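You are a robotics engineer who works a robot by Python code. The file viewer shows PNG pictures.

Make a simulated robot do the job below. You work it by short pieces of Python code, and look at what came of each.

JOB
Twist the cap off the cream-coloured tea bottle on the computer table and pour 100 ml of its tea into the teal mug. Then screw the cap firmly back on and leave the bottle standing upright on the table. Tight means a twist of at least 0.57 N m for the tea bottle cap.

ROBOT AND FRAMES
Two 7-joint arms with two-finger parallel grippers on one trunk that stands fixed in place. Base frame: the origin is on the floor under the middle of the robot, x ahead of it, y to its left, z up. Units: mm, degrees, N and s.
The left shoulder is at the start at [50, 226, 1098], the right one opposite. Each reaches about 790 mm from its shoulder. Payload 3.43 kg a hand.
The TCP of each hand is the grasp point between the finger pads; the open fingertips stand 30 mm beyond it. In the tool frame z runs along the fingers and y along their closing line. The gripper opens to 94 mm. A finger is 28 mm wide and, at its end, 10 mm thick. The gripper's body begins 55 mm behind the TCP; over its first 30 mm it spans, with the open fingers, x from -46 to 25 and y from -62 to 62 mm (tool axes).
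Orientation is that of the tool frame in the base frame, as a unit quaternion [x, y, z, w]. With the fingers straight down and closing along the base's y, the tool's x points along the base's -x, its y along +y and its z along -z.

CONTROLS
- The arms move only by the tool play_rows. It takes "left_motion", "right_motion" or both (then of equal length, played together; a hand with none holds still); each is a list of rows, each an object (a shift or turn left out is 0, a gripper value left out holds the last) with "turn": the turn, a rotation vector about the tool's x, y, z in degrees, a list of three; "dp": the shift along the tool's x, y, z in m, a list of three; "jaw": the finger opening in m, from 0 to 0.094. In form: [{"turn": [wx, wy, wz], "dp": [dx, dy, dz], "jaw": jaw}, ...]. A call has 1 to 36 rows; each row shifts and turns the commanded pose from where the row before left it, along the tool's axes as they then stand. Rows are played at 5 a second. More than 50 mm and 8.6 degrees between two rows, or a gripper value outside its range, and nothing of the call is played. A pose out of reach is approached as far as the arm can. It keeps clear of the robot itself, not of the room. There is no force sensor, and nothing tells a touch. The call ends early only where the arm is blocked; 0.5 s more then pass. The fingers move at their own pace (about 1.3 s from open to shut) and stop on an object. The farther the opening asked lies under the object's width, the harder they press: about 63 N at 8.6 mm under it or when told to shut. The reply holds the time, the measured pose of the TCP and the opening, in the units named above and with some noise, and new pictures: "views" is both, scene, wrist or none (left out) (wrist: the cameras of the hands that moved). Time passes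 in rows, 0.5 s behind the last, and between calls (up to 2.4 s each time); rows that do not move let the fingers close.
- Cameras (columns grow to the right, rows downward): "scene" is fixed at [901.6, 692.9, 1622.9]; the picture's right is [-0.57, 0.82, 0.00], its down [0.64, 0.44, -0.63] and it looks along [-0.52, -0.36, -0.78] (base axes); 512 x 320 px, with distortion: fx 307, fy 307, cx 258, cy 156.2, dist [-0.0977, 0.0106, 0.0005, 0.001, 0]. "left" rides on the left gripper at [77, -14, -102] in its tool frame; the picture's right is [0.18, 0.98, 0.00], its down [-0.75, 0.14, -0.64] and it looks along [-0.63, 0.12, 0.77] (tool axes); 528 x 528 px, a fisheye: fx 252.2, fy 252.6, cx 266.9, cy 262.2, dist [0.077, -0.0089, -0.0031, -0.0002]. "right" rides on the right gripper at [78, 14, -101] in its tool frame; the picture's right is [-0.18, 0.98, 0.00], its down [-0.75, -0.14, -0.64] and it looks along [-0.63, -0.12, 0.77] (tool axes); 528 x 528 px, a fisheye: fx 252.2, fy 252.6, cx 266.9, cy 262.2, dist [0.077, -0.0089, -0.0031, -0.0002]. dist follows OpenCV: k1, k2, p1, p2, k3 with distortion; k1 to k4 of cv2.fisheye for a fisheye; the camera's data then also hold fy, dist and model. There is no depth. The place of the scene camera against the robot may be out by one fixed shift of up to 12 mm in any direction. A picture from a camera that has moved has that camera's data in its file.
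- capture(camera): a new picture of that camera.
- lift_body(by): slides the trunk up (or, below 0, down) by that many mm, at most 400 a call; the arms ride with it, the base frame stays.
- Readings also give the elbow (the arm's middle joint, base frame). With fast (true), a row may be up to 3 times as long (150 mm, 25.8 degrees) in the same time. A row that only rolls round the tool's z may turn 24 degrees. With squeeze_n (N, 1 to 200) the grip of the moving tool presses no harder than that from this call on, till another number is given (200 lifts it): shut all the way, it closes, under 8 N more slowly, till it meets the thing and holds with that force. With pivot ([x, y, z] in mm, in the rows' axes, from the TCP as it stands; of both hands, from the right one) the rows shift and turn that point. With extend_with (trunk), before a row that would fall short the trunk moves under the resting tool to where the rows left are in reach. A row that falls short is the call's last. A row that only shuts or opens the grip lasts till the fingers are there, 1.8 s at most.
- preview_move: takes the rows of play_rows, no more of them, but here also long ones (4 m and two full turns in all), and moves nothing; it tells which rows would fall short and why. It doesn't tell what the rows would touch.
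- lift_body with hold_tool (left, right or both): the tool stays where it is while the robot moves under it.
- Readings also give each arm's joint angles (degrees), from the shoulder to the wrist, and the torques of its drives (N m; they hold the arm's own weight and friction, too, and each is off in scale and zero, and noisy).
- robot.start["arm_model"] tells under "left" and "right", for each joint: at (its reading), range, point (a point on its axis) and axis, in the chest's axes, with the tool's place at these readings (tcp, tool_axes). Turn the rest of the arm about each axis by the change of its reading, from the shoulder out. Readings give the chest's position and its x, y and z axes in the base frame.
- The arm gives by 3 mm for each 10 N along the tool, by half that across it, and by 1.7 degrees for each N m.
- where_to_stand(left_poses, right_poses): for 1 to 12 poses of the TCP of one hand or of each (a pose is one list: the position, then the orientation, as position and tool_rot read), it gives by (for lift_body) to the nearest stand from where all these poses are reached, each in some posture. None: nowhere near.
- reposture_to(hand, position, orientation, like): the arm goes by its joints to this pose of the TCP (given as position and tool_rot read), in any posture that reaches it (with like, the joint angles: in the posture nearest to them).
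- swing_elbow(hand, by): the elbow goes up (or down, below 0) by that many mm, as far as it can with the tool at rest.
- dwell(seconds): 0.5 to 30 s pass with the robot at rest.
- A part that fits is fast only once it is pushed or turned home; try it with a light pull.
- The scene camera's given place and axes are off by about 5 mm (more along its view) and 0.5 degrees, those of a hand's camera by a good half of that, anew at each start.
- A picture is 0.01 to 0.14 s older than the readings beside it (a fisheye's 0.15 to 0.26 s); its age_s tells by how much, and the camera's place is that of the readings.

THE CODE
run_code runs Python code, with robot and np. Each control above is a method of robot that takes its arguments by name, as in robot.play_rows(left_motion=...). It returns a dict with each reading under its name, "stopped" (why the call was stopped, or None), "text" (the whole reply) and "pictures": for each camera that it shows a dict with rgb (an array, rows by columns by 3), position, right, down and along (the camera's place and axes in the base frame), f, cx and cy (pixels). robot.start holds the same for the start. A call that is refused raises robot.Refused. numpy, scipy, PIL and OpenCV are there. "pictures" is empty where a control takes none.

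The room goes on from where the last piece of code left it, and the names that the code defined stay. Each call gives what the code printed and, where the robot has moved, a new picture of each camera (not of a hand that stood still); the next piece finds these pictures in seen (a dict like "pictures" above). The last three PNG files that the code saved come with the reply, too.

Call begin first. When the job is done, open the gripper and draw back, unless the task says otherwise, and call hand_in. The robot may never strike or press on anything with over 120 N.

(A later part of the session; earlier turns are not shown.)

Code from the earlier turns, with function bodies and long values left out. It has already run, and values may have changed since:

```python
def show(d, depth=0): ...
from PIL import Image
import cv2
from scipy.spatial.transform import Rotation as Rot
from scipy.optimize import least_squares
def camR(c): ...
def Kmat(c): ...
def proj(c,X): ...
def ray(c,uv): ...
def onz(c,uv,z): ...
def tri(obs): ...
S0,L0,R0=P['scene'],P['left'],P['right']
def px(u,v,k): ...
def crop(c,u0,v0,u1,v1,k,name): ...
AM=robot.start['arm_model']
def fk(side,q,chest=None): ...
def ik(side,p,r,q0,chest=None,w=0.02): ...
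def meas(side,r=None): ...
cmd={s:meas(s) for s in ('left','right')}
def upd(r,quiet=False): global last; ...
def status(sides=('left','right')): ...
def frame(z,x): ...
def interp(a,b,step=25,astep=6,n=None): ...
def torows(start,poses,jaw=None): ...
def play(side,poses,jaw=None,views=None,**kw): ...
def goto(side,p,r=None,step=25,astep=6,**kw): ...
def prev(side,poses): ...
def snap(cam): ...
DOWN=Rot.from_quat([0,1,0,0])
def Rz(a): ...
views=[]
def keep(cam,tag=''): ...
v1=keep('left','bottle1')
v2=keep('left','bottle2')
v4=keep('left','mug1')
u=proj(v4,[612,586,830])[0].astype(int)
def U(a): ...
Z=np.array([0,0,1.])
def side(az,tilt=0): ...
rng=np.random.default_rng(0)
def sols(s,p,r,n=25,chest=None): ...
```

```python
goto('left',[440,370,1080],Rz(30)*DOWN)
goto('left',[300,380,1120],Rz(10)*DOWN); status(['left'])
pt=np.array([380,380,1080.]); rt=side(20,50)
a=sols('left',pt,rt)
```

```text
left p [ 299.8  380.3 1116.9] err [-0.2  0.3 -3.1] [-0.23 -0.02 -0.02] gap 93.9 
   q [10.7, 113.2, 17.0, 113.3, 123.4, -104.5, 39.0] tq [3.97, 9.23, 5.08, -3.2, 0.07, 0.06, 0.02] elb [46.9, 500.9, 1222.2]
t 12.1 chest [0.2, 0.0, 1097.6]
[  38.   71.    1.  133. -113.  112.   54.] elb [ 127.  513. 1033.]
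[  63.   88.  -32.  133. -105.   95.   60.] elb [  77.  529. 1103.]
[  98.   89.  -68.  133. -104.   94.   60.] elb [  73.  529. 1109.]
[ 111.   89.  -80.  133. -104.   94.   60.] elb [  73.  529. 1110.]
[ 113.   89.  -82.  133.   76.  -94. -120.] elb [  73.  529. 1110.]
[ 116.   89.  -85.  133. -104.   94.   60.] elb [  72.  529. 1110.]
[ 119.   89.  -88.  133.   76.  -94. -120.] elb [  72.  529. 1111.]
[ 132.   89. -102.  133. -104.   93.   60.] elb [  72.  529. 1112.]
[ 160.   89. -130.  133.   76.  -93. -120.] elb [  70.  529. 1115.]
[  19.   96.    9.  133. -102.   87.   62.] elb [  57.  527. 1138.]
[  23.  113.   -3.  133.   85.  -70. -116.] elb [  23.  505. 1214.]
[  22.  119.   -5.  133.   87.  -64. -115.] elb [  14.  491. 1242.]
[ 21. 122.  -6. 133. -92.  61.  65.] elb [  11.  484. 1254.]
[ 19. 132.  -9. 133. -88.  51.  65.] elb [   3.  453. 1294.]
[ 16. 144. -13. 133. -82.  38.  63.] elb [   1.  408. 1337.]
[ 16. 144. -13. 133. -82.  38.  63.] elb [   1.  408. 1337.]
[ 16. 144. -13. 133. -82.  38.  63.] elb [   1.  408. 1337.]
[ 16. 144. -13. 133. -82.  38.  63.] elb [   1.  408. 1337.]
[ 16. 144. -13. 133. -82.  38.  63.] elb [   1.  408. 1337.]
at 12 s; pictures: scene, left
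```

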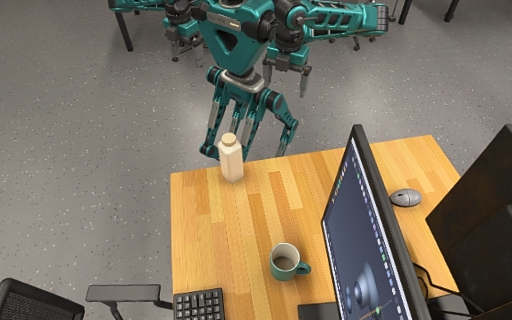

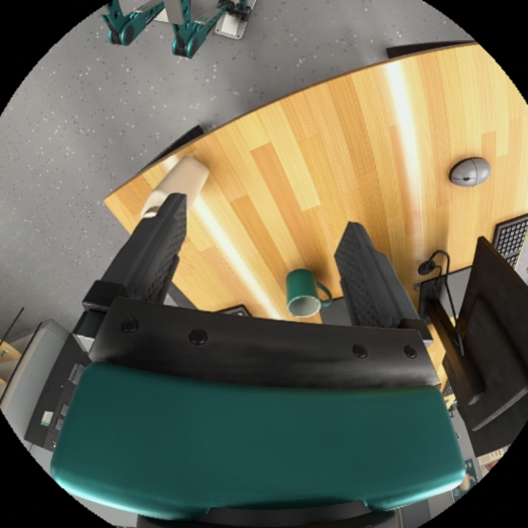

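```python
v5=keep('left','high')
pt=np.array([400,370,1080.]); rt=side(10,25)
q,e=ik('left',pt,rt,np.array([30,65,-20,125,-110,60,50.])); print(q,e,fk('left',q)[2][3])
try:
    r=upd(robot.reposture_to(hand='left',position=pt.tolist(),orientation=rt.as_quat().tolist(),like=q.tolist()))
    cmd['left']=(pt,rt); print(r['text'])
except robot.Refused as ex: print('refused',ex)
status()
```

```text
[   3.74   65.25   27.81  141.   -131.74   84.33   41.76] 13.348240997751821 [ 75.53 505.33 980.22]
t: 18.9
left_position: [401.7, 371.1, 1080.7]
left_tool_rot: [0.841, 0.074, 0.534, -0.047]
left_finger_gap: 93.9
left_joint angles: [45.5, 110.2, -35.3, 144.0, -133.6, 52.2, 75.3]
left_joint torques: [3.27, 6.33, 4.85, -1.91, -0.69, -0.33, 0.09]
left_elbow: [-8.9, 513.4, 1178.2]
right_position: [342.8, 51.5, 1115.4]
right_tool_rot: [0.0, 1.0, 0.0, 0.0]
right_finger_gap: 93.9
right_joint angles: [112.2, 4.6, -75.3, 89.7, -67.1, 105.4, -88.8]
right_joint torques: [10.54, 2.1, 5.64, -2.94, 0.08, -0.1, 0.15]
right_elbow: [328.2, -230.4, 1218.1]
trunk travel left (down, up): [-125.0, 142.0]
chest position: [-0.3, -0.1, 1100.0]
chest axes: [[1.0, 0.0, 0.0], [0.0, 1.0, 0.0], [0.0, 0.0, 1.0]]
left p [ 401.7  371.1 1080.7] err [1.7 1.1 0.7] [-0.03  0.17  0.06] gap 93.9 
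   q [45.5, 110.2, -35.3, 144.0, -133.6, 52.2, 75.3] tq [3.27, 6.33, 4.85, -1.91, -0.69, -0.33, 0.09] elb [-8.9, 513.4, 1178.2]
right p [ 342.8   51.5 1115.4] err [ 0.   0.  -0.1] [0. 0. 0.] gap 93.9 
   q [112.2, 4.6, -75.3, 89.7, -67.1, 105.4, -88.8] tq [10.54, 2.1, 5.64, -2.94, 0.08, -0.1, 0.15] elb [328.2, -230.4, 1218.1]
t 18.9 chest [-0.3, -0.1, 1100.0]
at 19 s; pictures: scene, left
```

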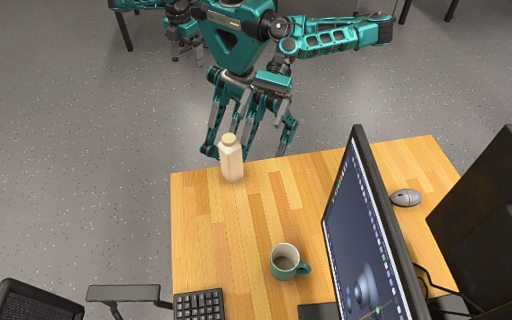

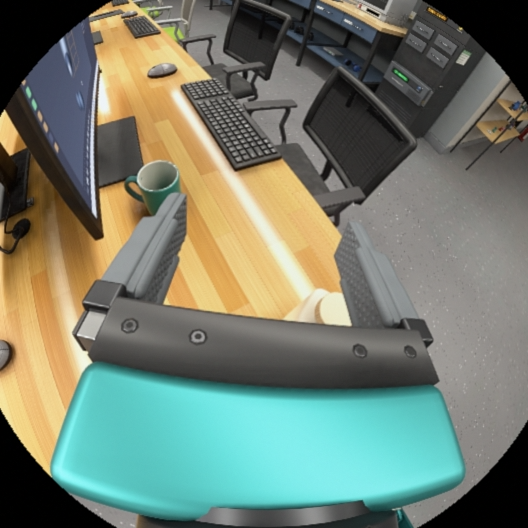

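```python
v6=keep('left','top')
ps=interp(cmd['left'],(np.array([490,420,1020.]),side(25,25)))
prev('left',ps); play('left',ps); status(['left'])
r=upd(robot.swing_elbow(hand='left',by=-180)); status(['left'])
```

```text
every row is in reach
left p [ 490.5  419.7 1023. ] err [ 0.5 -0.3  3. ] [-0.07 -0.09 -0.13] gap 93.9 
   q [38.5, 80.3, -34.3, 125.2, -153.8, 71.9, 71.6] tq [6.72, 7.6, 6.04, 0.36, -0.92, -0.43, 0.08] elb [103.8, 523.7, 1063.7]
t 20.9 chest [-0.6, -0.1, 1100.0]
left p [ 490.5  419.6 1023.2] err [ 0.5 -0.4  3.2] [-0.09 -0.02 -0.15] gap 93.9 
   q [19.1, 48.2, 3.2, 125.3, -163.5, 85.0, 39.2] tq [7.55, 7.65, 4.18, 2.36, -0.69, -0.93, 0.07] elb [131.8, 450.2, 915.6]
t 22.5 chest [0.9, -0.0, 1096.1]
at 22 s; pictures: scene, left
```

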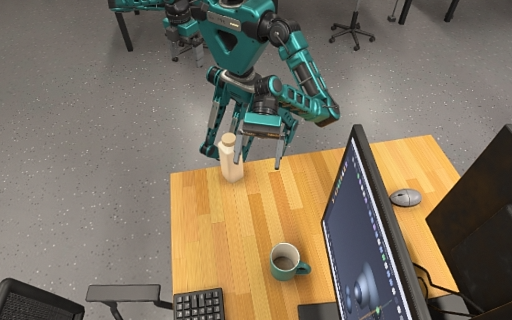

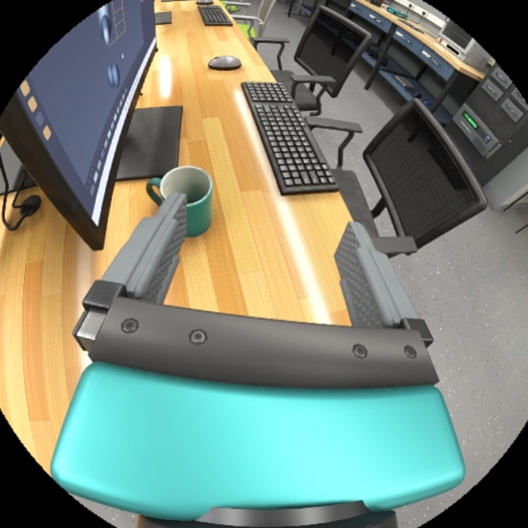

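```python
r=upd(robot.swing_elbow(hand='left',by=100))
MUG=np.array([612,586,0.])
goto('left',MUG-110*U(55)+Z*940,side(55,25)); status(['left'])
v7=keep('left','mugA')
Image.fromarray(v7['rgb']).resize((1056,1056),Image.LANCZOS).save('a.png')
```

```text
left p [550.3 495.8 940.9] err [ 1.39 -0.09  0.9 ] [0.32 0.05 0.16] gap 93.9 
   q [72.9, 64.6, -81.4, 96.6, -163.6, 84.8, 93.9] tq [10.69, 3.2, 6.45, 0.0, -0.94, -0.05, 0.01] elb [191.1, 490.5, 1053.7]
t 25.4 chest [0.9, -0.1, 1094.0]
at 26 s; pictures: scene, left, a.png
```

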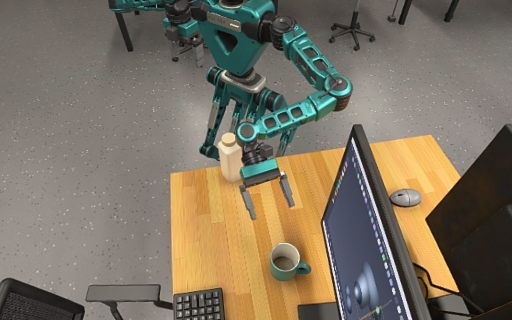

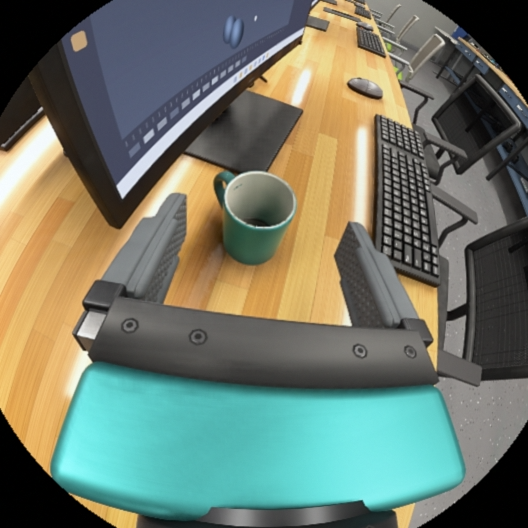

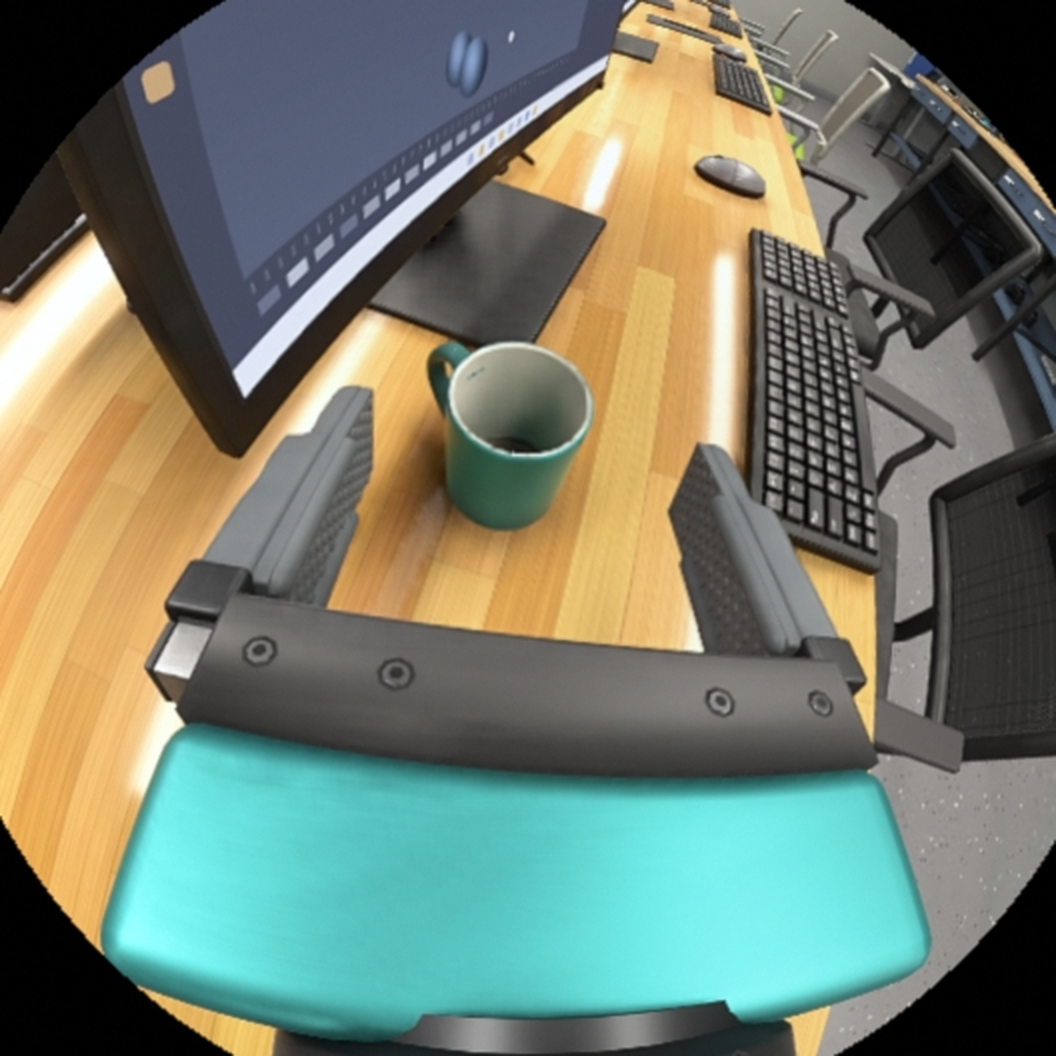

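```python
MUG=np.array([615,590,0.])
def mugcrop(c,name,h=70,k=7,z=825):
    u=proj(c,[MUG[0],MUG[1],z])[0].astype(int); u=np.clip(u,h,528-h); return crop(c,u[0]-h,u[1]-h,u[0]+h,u[1]+h,k,name)
goto('left',MUG-55*U(55)+Z*895,side(55,30),step=15); v8=keep('left','mugB'); status(['left']); mugcrop(v8,'a.png')
goto('left',MUG-60*U(55)+Z*895,side(55,55),step=15); v9=keep('left','mugC'); status(['left']); mugcrop(v9,'b.png')
goto('left',MUG-35*U(55)+Z*895,side(55,70),step=15); v10=keep('left','mugD'); status(['left']); mugcrop(v10,'c.png')
```

```text
left p [583.9 545.4 894. ] err [ 0.45  0.45 -1.  ] [-0.11  0.34 -0.09] gap 93.9 
   q [70.4, 60.5, -80.5, 78.3, -159.0, 70.4, 89.4] tq [12.44, 3.88, 5.94, 0.35, -0.88, 0.0, 0.05] elb [211.0, 481.9, 1039.6]
t 27.8 chest [0.9, -0.1, 1094.0]
left p [580.7 539.7 894.9] err [ 0.11 -1.15 -0.1 ] [-0.01 -0.16 -0.08] gap 93.9 
   q [75.1, 57.7, -74.2, 66.7, -130.5, 74.6, 67.5] tq [12.91, 2.93, 5.54, 0.55, -0.58, -0.28, 0.05] elb [223.7, 472.6, 1054.5]
t 29.8 chest [0.9, -0.1, 1094.0]
left p [595.  561.3 894.8] err [ 0.08 -0.03 -0.2 ] [-0.13 -0.05 -0.02] gap 93.9 
   q [81.2, 45.3, -70.6, 34.8, -118.2, 77.9, 44.3] tq [14.23, 2.14, 3.39, 1.22, -0.3, -0.34, 0.08] elb [276.1, 428.3, 1067.0]
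t 31.3 chest [0.9, -0.1, 1094.0]
at 31 s; pictures: scene, left, a.png, b.png, c.png
```

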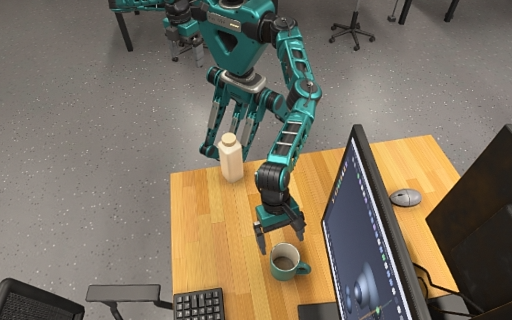

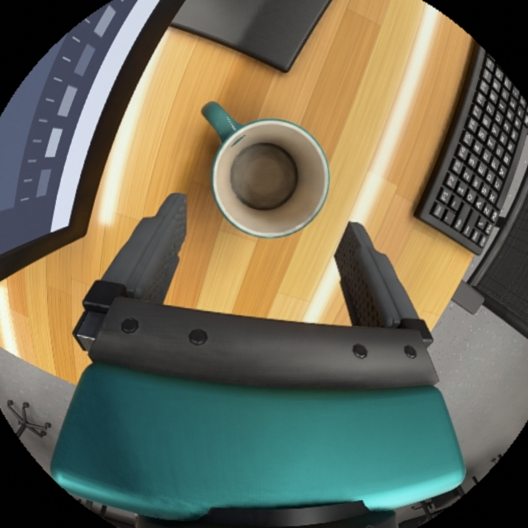

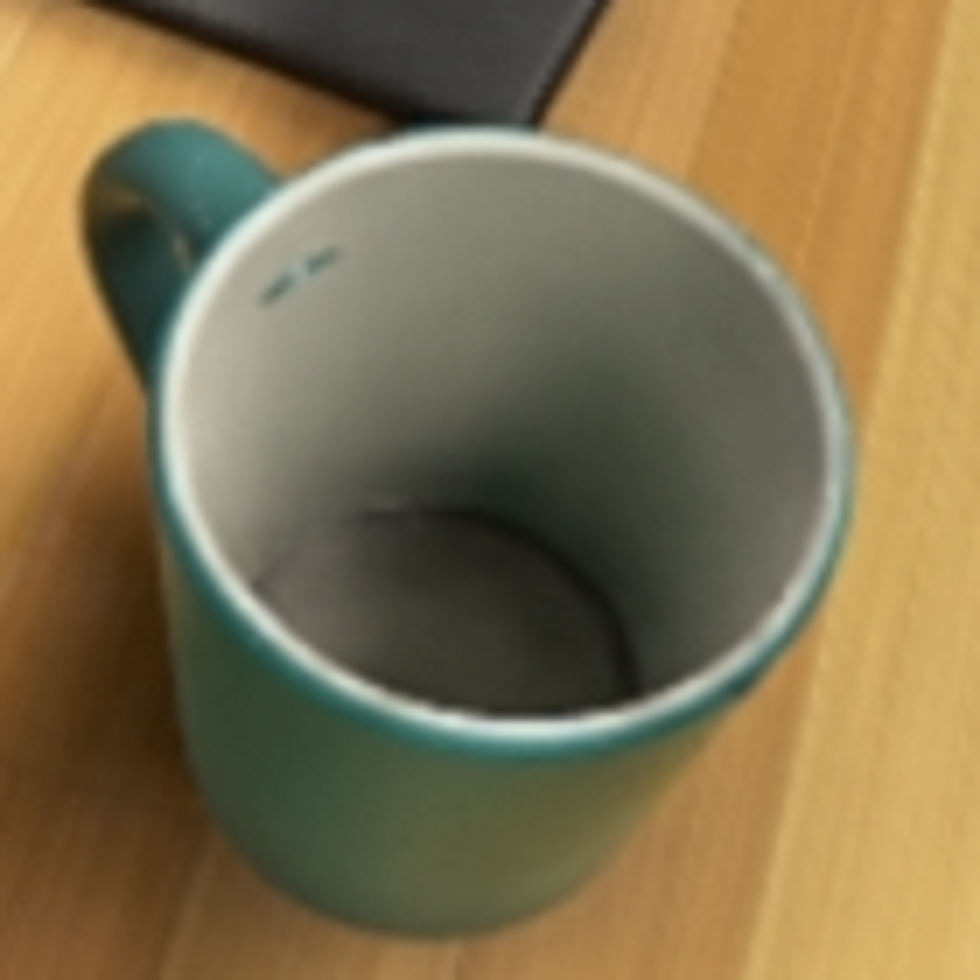

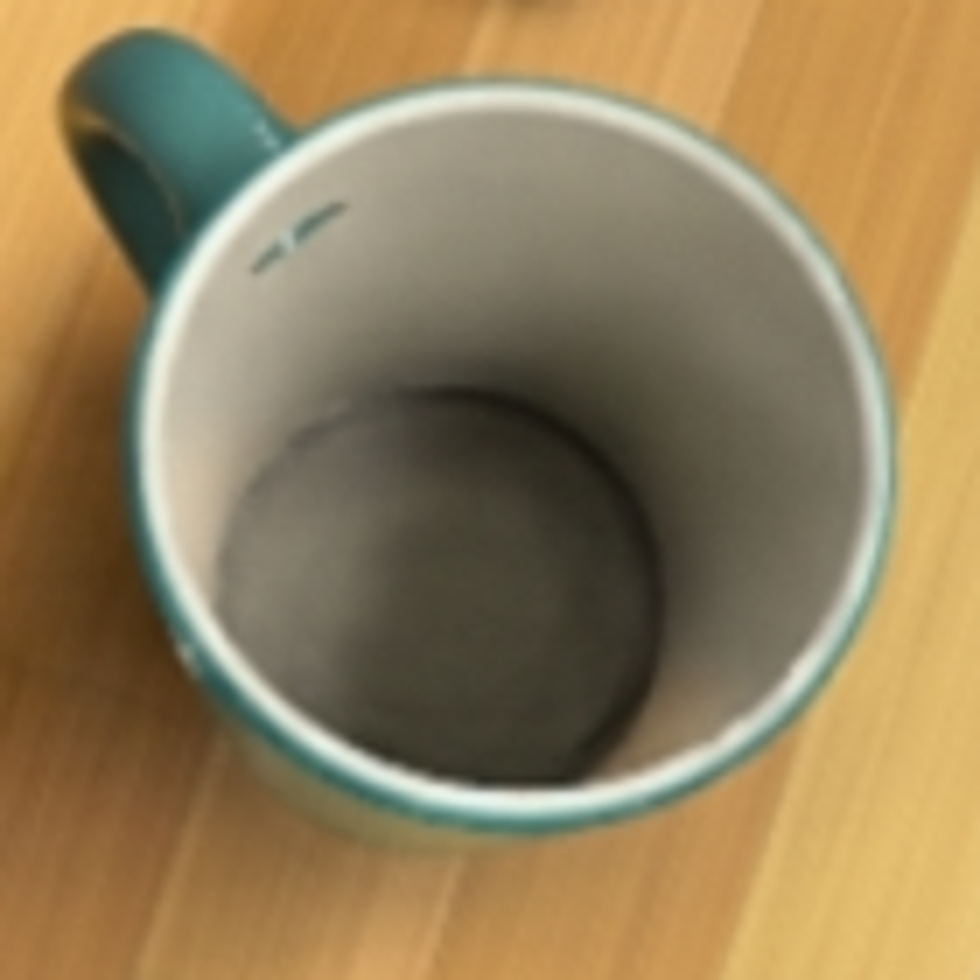

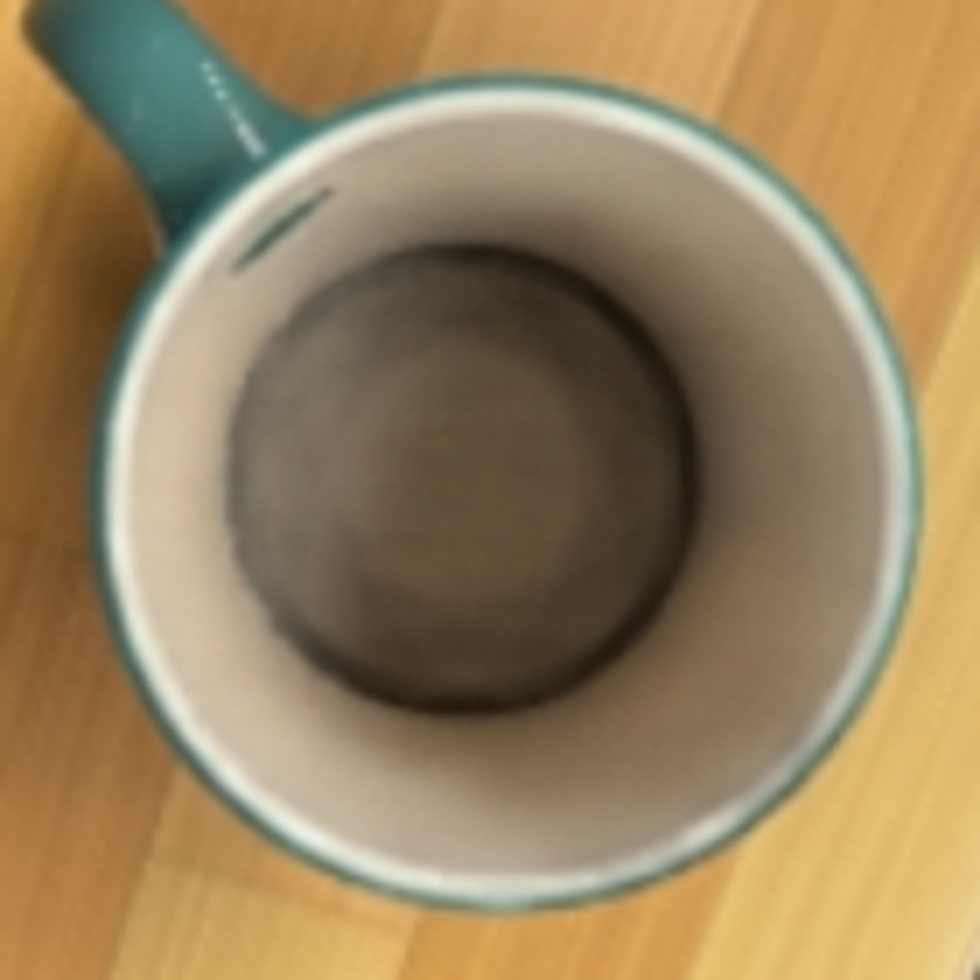

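```python
L0['tcp']=(np.array([239.5,332.3,1169.4]),DOWN); L0['cam']='left'; L0['tag']='start'
LV=[L0]+[v for v in views if v['cam']=='left']
for v in LV:
    p,r=v['tcp']; print(v['tag'], r.inv().apply(np.array(v['position'])-p), np.degrees((r.inv()*Rot.from_matrix(camR(v))).as_rotvec()), v['age_s'])
def corr(c,he,ex=None):
    d=dict(c); R=camR(c); p=np.array(c['position'],float)+R@np.array(he[:3]); R=R@Rot.from_rotvec(np.radians(he[3:6])).as_matrix()
    if ex is not None:
        p=p+ex[:3]; R=Rot.from_rotvec(np.radians(ex[3:6])).as_matrix()@R
    d['position']=p; d['right'],d['down'],d['along']=R.T; return d
gm=np.zeros((528,528),np.uint8); cv2.circle(gm,(267,262),285,255,-1)
cv2.fillPoly(gm,[np.array([(40,528),(45,440),(68,335),(80,285),(135,212),(165,188),(192,190),(192,250),(172,298),(345,318),(330,255),(345,217),(368,220),(392,252),(436,320),(445,390),(472,470),(470,528)])],0)
X0,Y0,NX,NY=150,50,800,850
def rect(c,z,mask=None):
    gx,gy=np.meshgrid(np.arange(NX)+X0,np.arange(NY)+Y0)
    uv=proj(c,np.c_[gx.ravel(),gy.ravel(),np.full(gx.size,z)]).astype(np.float32).reshape(NY,NX,2)
    im=cv2.remap(c['rgb'],uv[...,0],uv[...,1],cv2.INTER_CUBIC)
    m=cv2.remap(mask if mask is not None else np.full(c['rgb'].shape[:2],255,np.uint8),uv[...,0],uv[...,1],cv2.INTER_NEAREST)
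    return im,m
RI=[rect(v,750,gm) for v in LV]
t=[cv2.resize(im*(m[...,None]>0),(400,425),interpolation=cv2.INTER_AREA) for im,m in RI]+[cv2.resize(rect(S0,750)[0],(400,425))]
Image.fromarray(np.vstack([np.hstack(t[i:i+4]) for i in (0,4,8)])).save('a.png')
```

```text
start [  77.8  -14.2 -101.7] [-33.21 -27.7   75.87] 0.254
bottle1 [  76.   -13.6 -101.3] [-33.22 -27.57  75.87] 0.232
bottle2 [  79.18  -15.67 -102.86] [-33.3  -27.51  76.  ] 0.227
mid [  78.58  -15.62 -101.56] [-33.22 -27.6   75.84] 0.229
mug1 [  78.24  -15.53 -101.17] [-33.14 -27.83  75.79] 0.23
high [  78.12  -15.55 -102.56] [-33.2  -27.75  75.93] 0.249
top [  75.69  -13.17 -102.77] [-33.19 -27.55  75.98] 0.254
mugA [  77.9   -15.21 -102.49] [-33.23 -27.56  75.83] 0.229
mugB [  77.27  -15.71 -101.56] [-33.18 -27.48  75.92] 0.243
mugC [  77.8   -15.12 -101.33] [-33.2  -27.72  75.84] 0.228
mugD [  76.77  -13.49 -102.08] [-33.05 -27.68  75.85] 0.229
at 31 s; pictures: a.png
```

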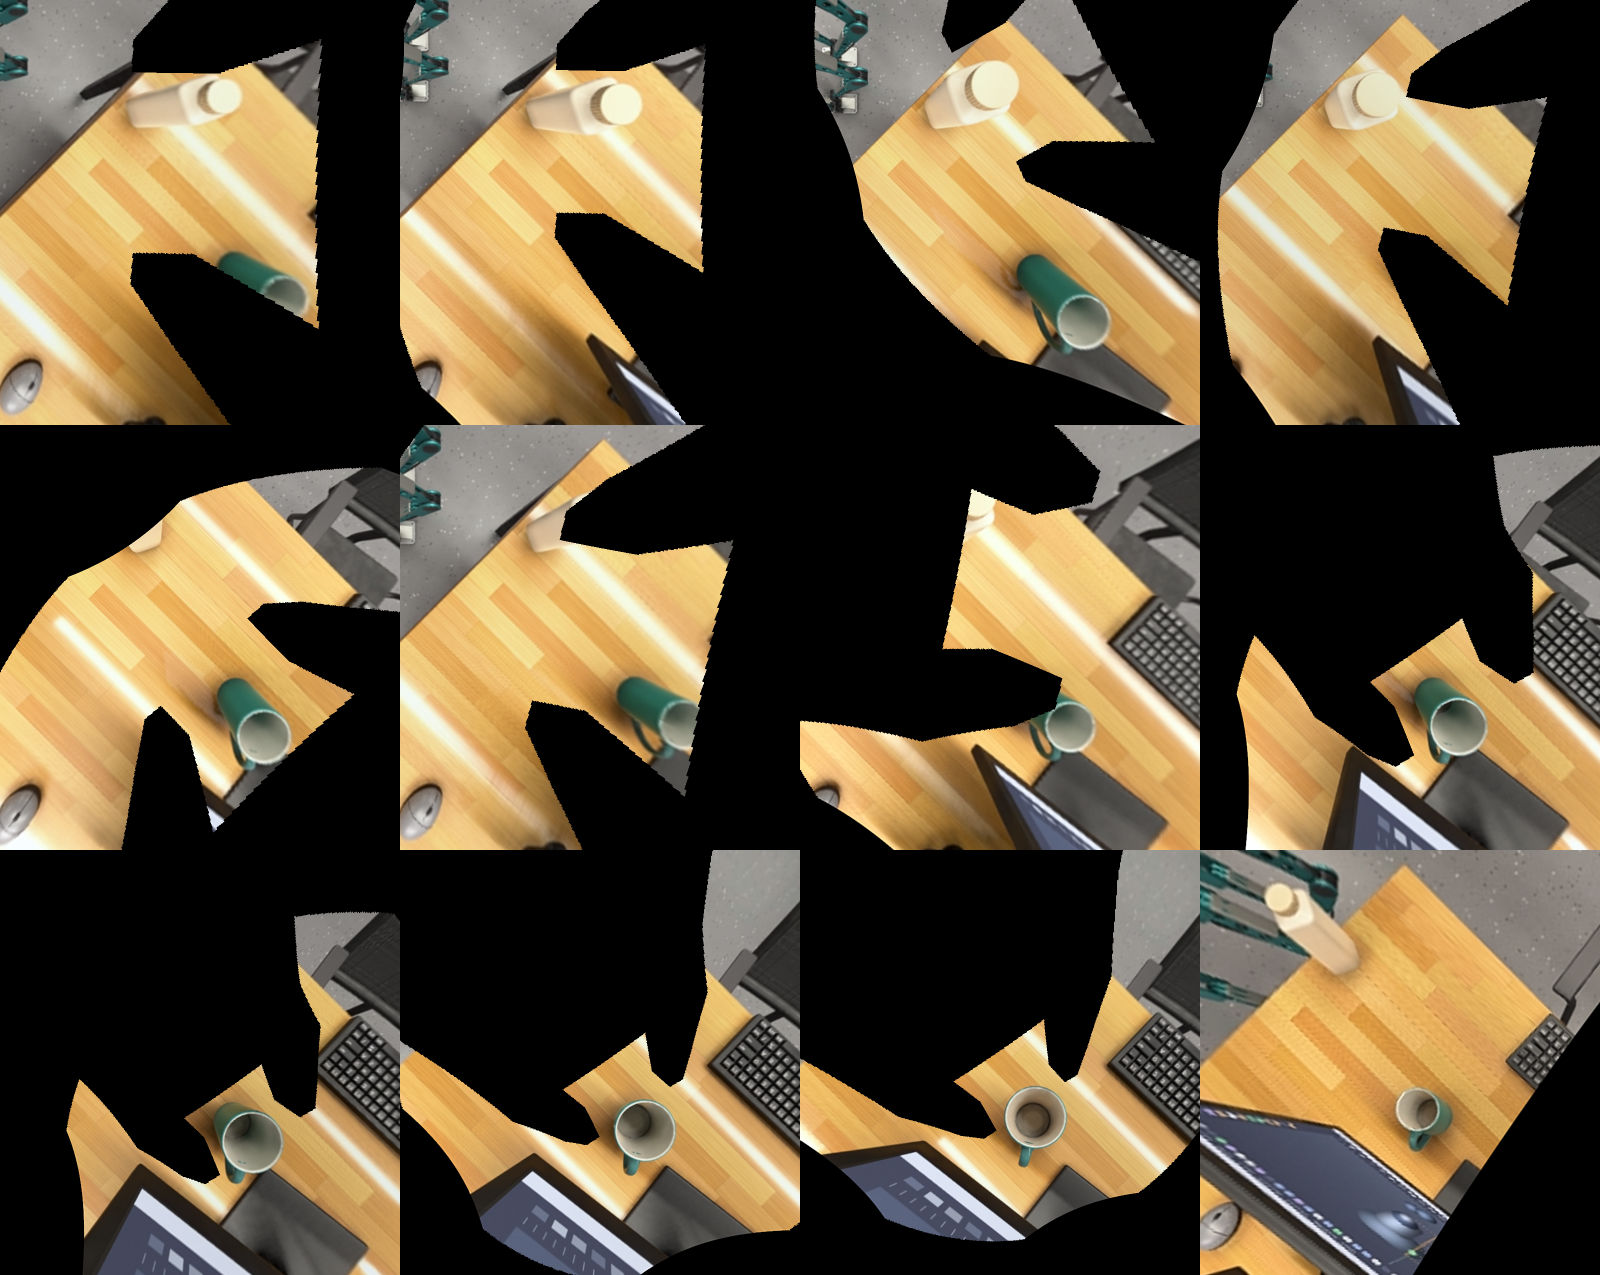

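```python
def feat(im,m):
    f=im.astype(np.float32)+1
    g=np.log(f[...,2]*0.5+f[...,1]*0.5)
    g=cv2.GaussianBlur(g,(0,0),1.5)-cv2.GaussianBlur(g,(0,0),7)
    wood=(f[...,0]>140)&(f[...,0]-f[...,2]>62)&(f[...,0]>f[...,1])&(m>0)
    return g,wood.astype(np.uint8)
def matches(cams,masks,z,H=16,Sr=7,thr=0.8):
    F=[feat(*rect(c,z,m)) for c,m in zip(cams,masks)]
    ok=[cv2.erode(w,np.ones((2*H+9,2*H+9),np.uint8)) for g,w in F]
    out=[]
    for i in range(len(cams)):
        for j in range(len(cams)):
            if i==j: continue
            mk=(ok[i]&ok[j]).copy(); mk[:30]=0; mk[-30:]=0; mk[:,:30]=0; mk[:,-30:]=0
            if mk.sum()<50: continue
            pts=cv2.goodFeaturesToTrack(F[i][0],40,0.1,16,mask=mk,blockSize=15)
            if pts is None: continue
            for x,y in pts.reshape(-1,2).astype(int):
                T=F[i][0][y-H:y+H+1,x-H:x+H+1]; W=F[j][0][y-H-Sr:y+H+Sr+1,x-H-Sr:x+H+Sr+1]
                C=cv2.matchTemplate(W,T,cv2.TM_CCOEFF_NORMED); b,a=np.unravel_index(C.argmax(),C.shape)
                if C[b,a]<thr or min(a,b)<1 or max(a,b)>2*Sr-1: continue
                c=C[b-1:b+2,a-1:a+2].astype(float)
                g=np.array([c[1,2]-c[1,0],c[2,1]-c[0,1]])/2
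                Hs=np.array([[c[1,2]+c[1,0]-2*c[1,1],(c[2,2]+c[0,0]-c[0,2]-c[2,0])/4],[0,c[2,1]+c[0,1]-2*c[1,1]]]); Hs[1,0]=Hs[0,1]
                w,V=np.linalg.eigh(-Hs)
                if w[0]<0.004: continue
                d=-np.linalg.solve(Hs,g)
                if abs(d).max()>1.5: continue
                Xi=np.array([x+X0,y+Y0,z],float); Xj=Xi+[a-Sr+d[0],b-Sr+d[1],0]
                Wm=(V*np.sqrt(w/0.05))@V.T
                out.append((i,j,proj(cams[i],Xi)[0],proj(cams[j],Xj)[0],Wm))
    return out
def solve(cams0,M,per=0.0,x0=None):
    n=len(cams0); I=np.array([m[0] for m in M]); J=np.array([m[1] for m in M]); A=np.array([m[2] for m in M]); B=np.array([m[3] for m in M]); W=np.array([m[4] for m in M])
    # rays in camera frames
    ra=np.zeros((len(M),3)); rb=ra.copy()
    for k,c in enumerate(cams0):
        if (I==k).any(): ra[I==k]=ray(c,A[I==k])@camR(c)
        if (J==k).any(): rb[J==k]=ray(c,B[J==k])@camR(c)
    def cs(x): return [corr(c,x[:6],x[7+6*k:13+6*k] if per else None) for k,c in enumerate(cams0)]
    def f(x):
        C=cs(x); Rs=np.array([camR(c) for c in C]); Ps=np.array([c['position'] for c in C])
        def hit(r,K):
            v=np.einsum('nij,nj->ni',Rs[K],r); return (Ps[K]+v*((x[6]-Ps[K][:,2])/v[:,2])[:,None])[:,:2]
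        e=np.einsum('nij,nj->ni',W,hit(ra,I)-hit(rb,J))/0.5
        pr=np.r_[x[:3]/3,x[3:6]/0.4]
        if per: pr=np.r_[pr,(x[7:].reshape(n,6)/np.array([per]*3+[per*0.1]*3)).ravel()]
        return np.r_[e.ravel(),pr]
    x=np.zeros(7+(6*n if per else 0)); x[6]=750
    if x0 is not None: x[:7]=x0[:7]
    s=least_squares(f,x,loss='soft_l1')
    cov=np.linalg.inv(s.jac.T@s.jac)
    print('n',len(M),'med res mm',np.median(abs(s.fun[:2*len(M)]))*0.5,'he',s.x[:7],'sd',np.sqrt(np.diag(cov))[:7])
    return s.x,cs(s.x)
M=matches(LV,[gm]*len(LV),750)
x,C=solve(LV,M)
M=matches(C,[gm]*len(LV),x[6],Sr=4)
x,C=solve(LV,M)
xp,Cp=solve(LV,M,per=0.7,x0=x); print(xp[7:].reshape(-1,6))
```

```text
n 933 med res mm 0.644417527332446 he [  1.52  -2.88   4.28  -0.24   0.06   0.07 749.1 ] sd [0.06 0.08 0.11 0.01 0.   0.01 0.11]
n 905 med res mm 0.6041155616195516 he [  1.49  -3.17   4.21  -0.28   0.07   0.09 749.34] sd [0.06 0.08 0.11 0.01 0.   0.01 0.11]
n 905 med res mm 0.14041347549004904 he [  1.17  -2.58   1.64  -0.28   0.1    0.13 751.12] sd [0.31 0.4  1.03 0.04 0.03 0.07 1.01]
[[ 0.06  0.23 -0.18  0.01 -0.03  0.04]
 [-0.7  -0.16 -0.29 -0.06 -0.1   0.01]
 [ 0.35 -0.26 -1.48 -0.11 -0.03 -0.02]
 [ 0.79  0.44  0.2  -0.01 -0.07  0.1 ]
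 [-0.18 -0.57 -0.03  0.07  0.05 -0.03]
 [ 0.32  0.56 -0.11  0.04  0.01 -0.02]
 [ 0.03  0.22  0.79 -0.01 -0.1  -0.02]
 [-0.38 -0.03 -0.17  0.07  0.01 -0.03]
 [ 0.95 -0.64  1.54  0.    0.03  0.02]
 [-0.64 -0.07  0.01  0.06 -0.11  0.08]
 [-0.33  0.19  0.02  0.03 -0.01 -0.06]]
at 31 s; pictures: none, as the robot has not moved
```

```python
from scipy.ndimage import map_coordinates, gaussian_filter1d
M=matches(Cp,[gm]*len(LV),xp[6],Sr=3)
xp,Cp=solve(LV,M,per=0.7,x0=xp)
HE={'left':xp[:6].copy(),'right':np.zeros(6)}; ZT=xp[6]
def circ(cx,cy,z,r,a): return np.c_[cx+r*np.cos(a),cy+r*np.sin(a),np.full(len(a),z)]
def edges(c,P0,P1,chan,sign,rngpx=3,minc=4):
    """search from the projection of P0 along the image normal (towards P1) for the strongest edge of this sign"""
    u=proj(c,P0); t=np.gradient(u,axis=0); n=np.c_[t[:,1],-t[:,0]]; n/=np.linalg.norm(n,axis=1)[:,None]
    n*=np.sign(((proj(c,P1)-u)*n).sum(1))[:,None]
    s=np.arange(-rngpx-1,rngpx+1.01,0.1); g=chan(c['rgb'].astype(float))
    pts=u[:,None]+n[:,None]*s[None,:,None]
    pr=map_coordinates(g,[pts[...,1],pts[...,0]],order=3,mode='nearest')
    d=gaussian_filter1d(pr,4,axis=1,order=1,mode='nearest')*10*sign
    d[:,:10]=-1e9; d[:,-10:]=-1e9
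    k=d.argmax(1); val=d.max(1); ok=(val>minc)&(k>10)&(k<len(s)-11)
    return u+n*s[k][:,None],n,ok,val
lum=lambda f:f.mean(2); red=lambda f:f[...,0]
def fitcirc(cams,x0,chan,sign,sel=None,rngs=(5,3,2,1.5),minc=4,fix=None):
    x=np.array(x0,float); a=np.linspace(0,2*np.pi,120,endpoint=False)
    for rg in rngs:
        E=[]
        for c in cams:
            e,n,ok,val=edges(c,circ(*x,a),circ(x[0],x[1],x[2],x[3]+1,a),chan,sign,rg,minc)
            if sel is not None: ok&=sel(c,x,a)
            E.append((e,n,ok))
        def f(y):
            r=np.concatenate([((proj(c,circ(*y,a))-e)*n).sum(1)[ok] for c,(e,n,ok) in zip(cams,E)])
            if fix: r=np.r_[r,[(y[k]-v)*1e3 for k,v in fix.items()]]
            return r
        s=least_squares(f,x,loss='soft_l1',f_scale=0.3); x=s.x
    print('circle',x,'n',len(s.fun),'med',np.median(abs(s.fun)).round(2)); return x
def overlay(c,curves,name,box=None,k=7,h=70,ctr=None):
    if box is None:
        u=np.clip(proj(c,ctr if ctr is not None else np.vstack(curves).mean(0))[0].astype(int),h,[c['rgb'].shape[1]-h,c['rgb'].shape[0]-h]); box=(u[0]-h,u[1]-h,u[0]+h,u[1]+h)
    im=cv2.resize(c['rgb'][box[1]:box[3],box[0]:box[2]],None,fx=k,fy=k,interpolation=cv2.INTER_CUBIC)
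    cols=[(255,0,0),(0,0,255),(0,255,0),(255,0,255),(0,255,255),(255,255,0)]
    for i,cu in enumerate(curves):
        for q in (proj(c,cu)-box[:2]+0.5)*k-0.5: cv2.circle(im,(int(round(q[0])),int(round(q[1]))),1,cols[i%6],-1)
    if name: Image.fromarray(im).save(name)
    return im
A120=np.linspace(0,2*np.pi,120,endpoint=False)
byt={c['tag']:c for c in Cp}
mc=[byt[t] for t in ('mugA','mugB','mugC','mugD','mug1')]
print(tri([(c,proj(o,[0,0,0])[0]*0+uv) for c,o,uv in [(byt['mugA'],v7,np.array(px(520,398,2))),(byt['mugD'],v10,np.array([270.3,178.])),(byt['mug1'],v4,np.array(px(526,574,2)))]]))
```

```text
n 882 med res mm 0.13738160911672453 he [  1.13  -2.55   1.28  -0.26   0.1    0.14 751.18] sd [0.32 0.41 1.04 0.03 0.03 0.08 1.04]
(array([617.22, 591.52, 842.66]), [[-0.2, 0.2], [0.2, -0.0], [-0.0, 0.2]])
at 31 s; pictures: none, as the robot has not moved
```

```python
rim_in=fitcirc(mc[:4],[617.2,591.5,842.5,35.5],red,+1,rngs=(2.5,2,1.5,1.5))
rim_wh=fitcirc(mc[:4],[617.2,591.5,843,38],red,-1,rngs=(2.5,2,1.5,1.5))
def visible(c,x,a,R=None):
    Pq=circ(*x,a); o=np.array(c['position']); t=(rim_in[2]-Pq[:,2])/(o[2]-Pq[:,2]); q=Pq+(o-Pq)*t[:,None]
    return np.hypot(q[:,0]-rim_in[0],q[:,1]-rim_in[1])<rim_in[3]-2.5
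flo=fitcirc(mc[:4],[617.2,591.5,760,34],lum,+1,sel=visible,rngs=(4,3,2,1.5),minc=2)
ims=[overlay(c,[circ(*rim_in,A120),circ(*rim_wh,A120),circ(*flo,A120),circ(rim_in[0],rim_in[1],ZT,38,A120)],None,k=6,ctr=[617,591,825]) for c in mc[:4]]
Image.fromarray(np.vstack([np.hstack(ims[:2]),np.hstack(ims[2:])])).save('a.png')
```

```text
circle [617.1  590.66 845.91  36.1 ] n 480 med 0.2
circle [616.98 590.74 846.43  38.31] n 469 med 0.2
circle [616.92 590.86 758.89  33.96] n 252 med 0.2
at 31 s; pictures: a.png
```

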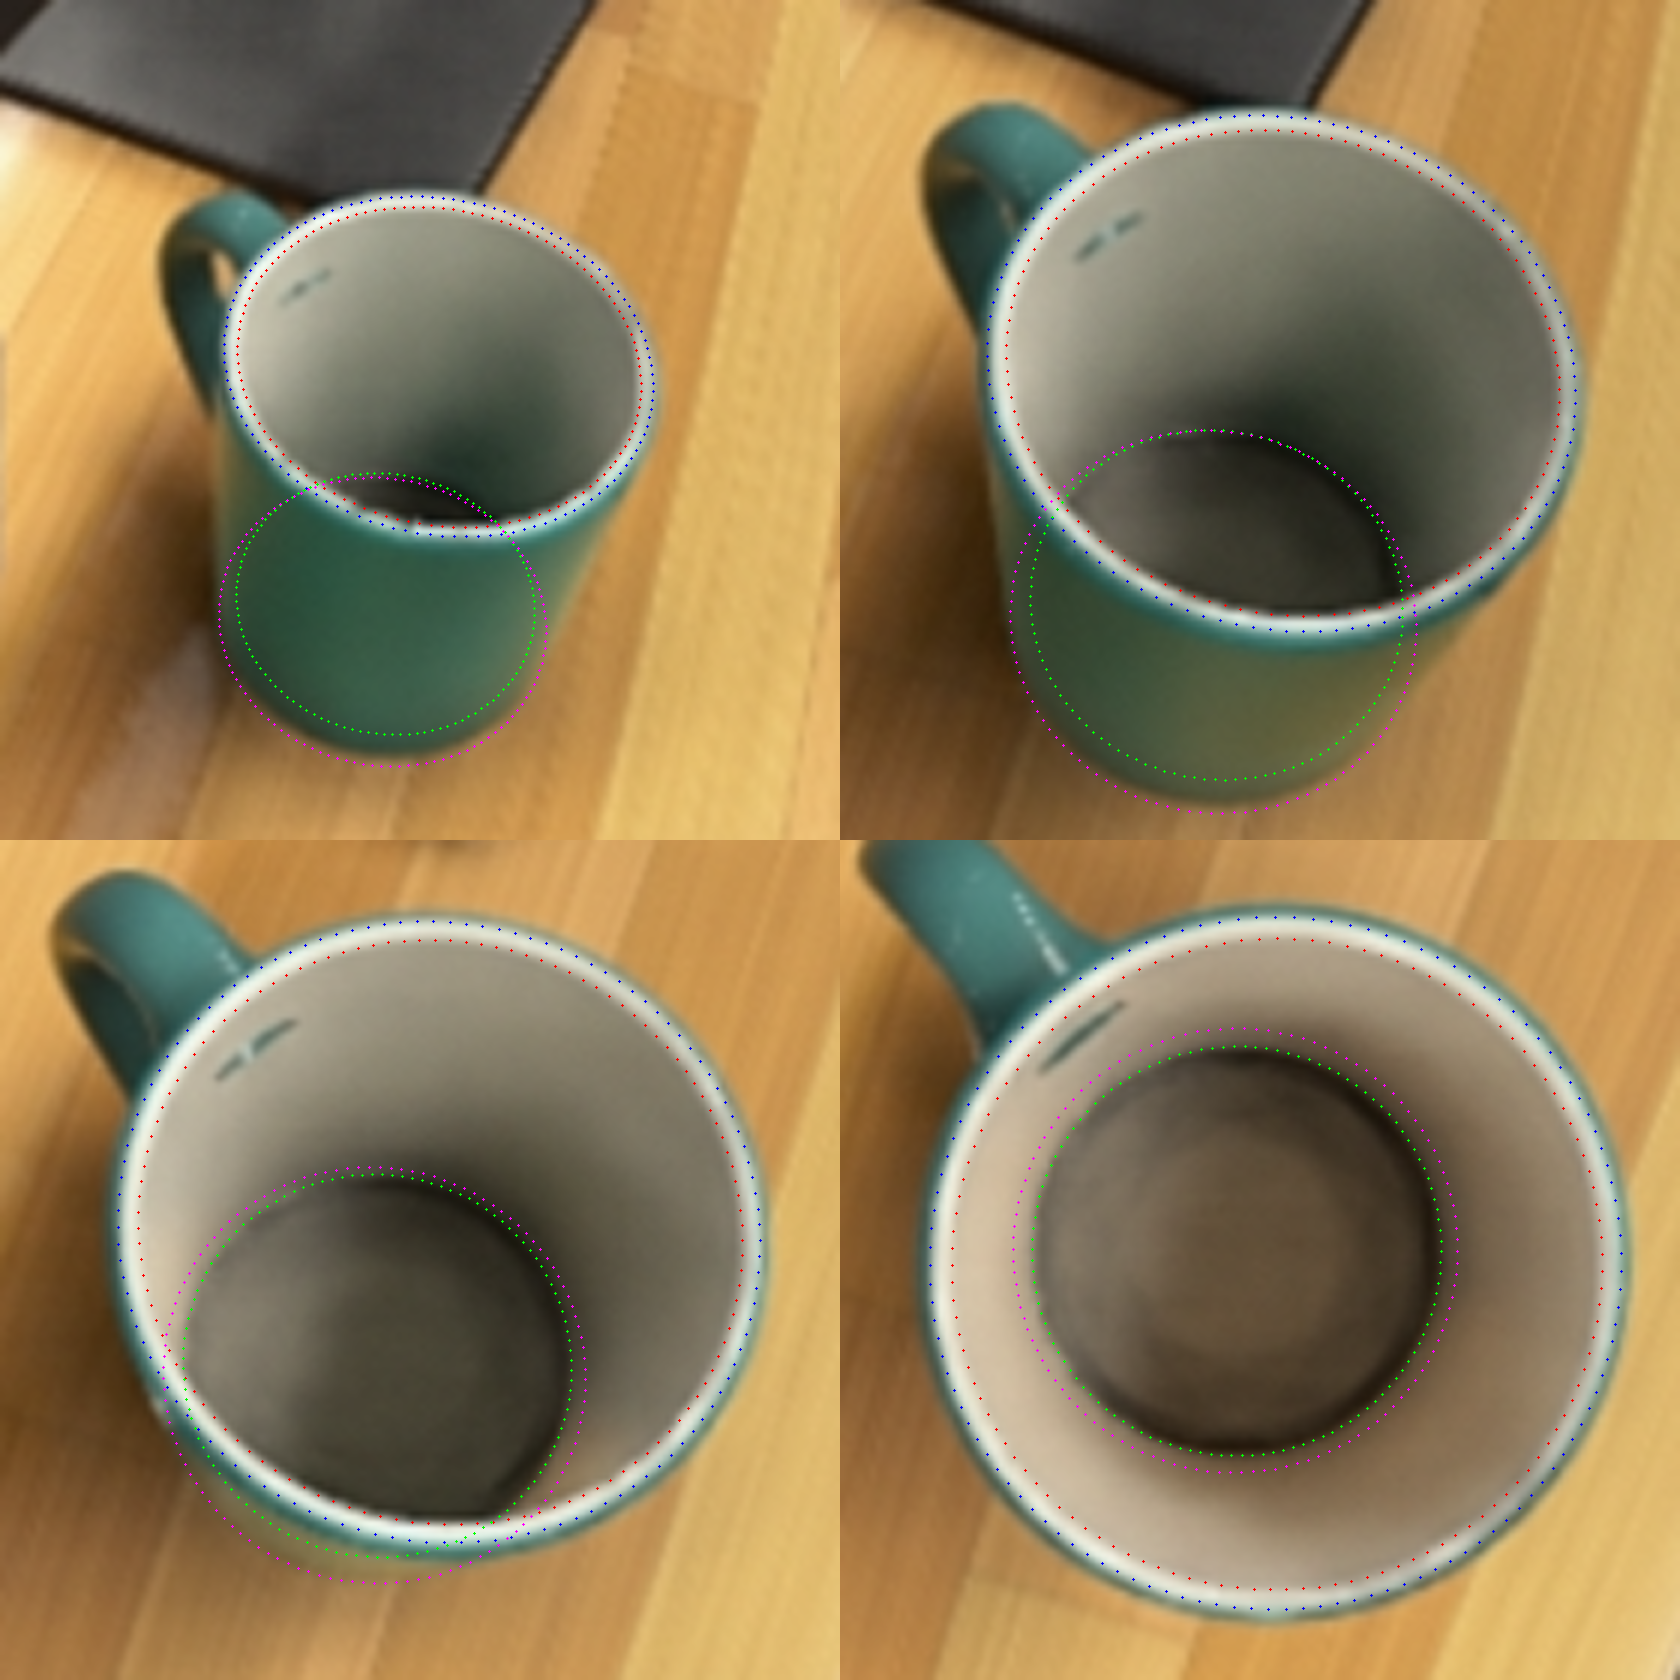

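```python
bc=[byt[t] for t in ('bottle1','bottle2','mid','start')]
print(tri([(byt['bottle1'],px(450,502,2)),(byt['bottle2'],px(501,440,2)),(byt['start'],px(420,510,2))]))
grn=lambda f:f[...,1]
X,_=tri([(byt['bottle1'],px(450,502,2)),(byt['bottle2'],px(501,440,2)),(byt['start'],px(420,510,2))])
captop=fitcirc(bc,[*X,19.5],grn,-1,rngs=(4,3,2,1.5))
def rsq(cx,cy,z,hw,rc,az,n=10):
    pts=[]
    for k in range(4):
        c0=(hw-rc)*np.sqrt(2)*U(az+45+90*k)
        for a in np.linspace(0,90,n): pts.append(c0+rc*U(az+90*k+a))
        c1=(hw-rc)*np.sqrt(2)*U(az+135+90*k)
        for t in np.linspace(0,1,n+2)[1:-1]: pts.append(c0*(1-t)+c1*t+rc*U(az+90*k+90))
    return np.array(pts)+[cx,cy,z]
cx,cy=captop[:2]
ims=[overlay(c,[circ(*captop,A120),circ(cx,cy,captop[2]-16,captop[3],A120),rsq(cx,cy,908,27,9,-18),rsq(cx,cy,ZT+3,27,9,-18)],None,k=6,ctr=[cx,cy,880]) for c in bc]
Image.fromarray(np.vstack([np.hstack(ims[:2]),np.hstack(ims[2:])])).save('a.png')
```

```text
(array([433.47, 273.37, 942.71]), [[-0.1, -0.1], [0.2, -0.3], [-0.1, 0.1]])
circle [433.3  273.25 945.88  21.44] n 442 med 0.2
at 31 s; pictures: a.png
```

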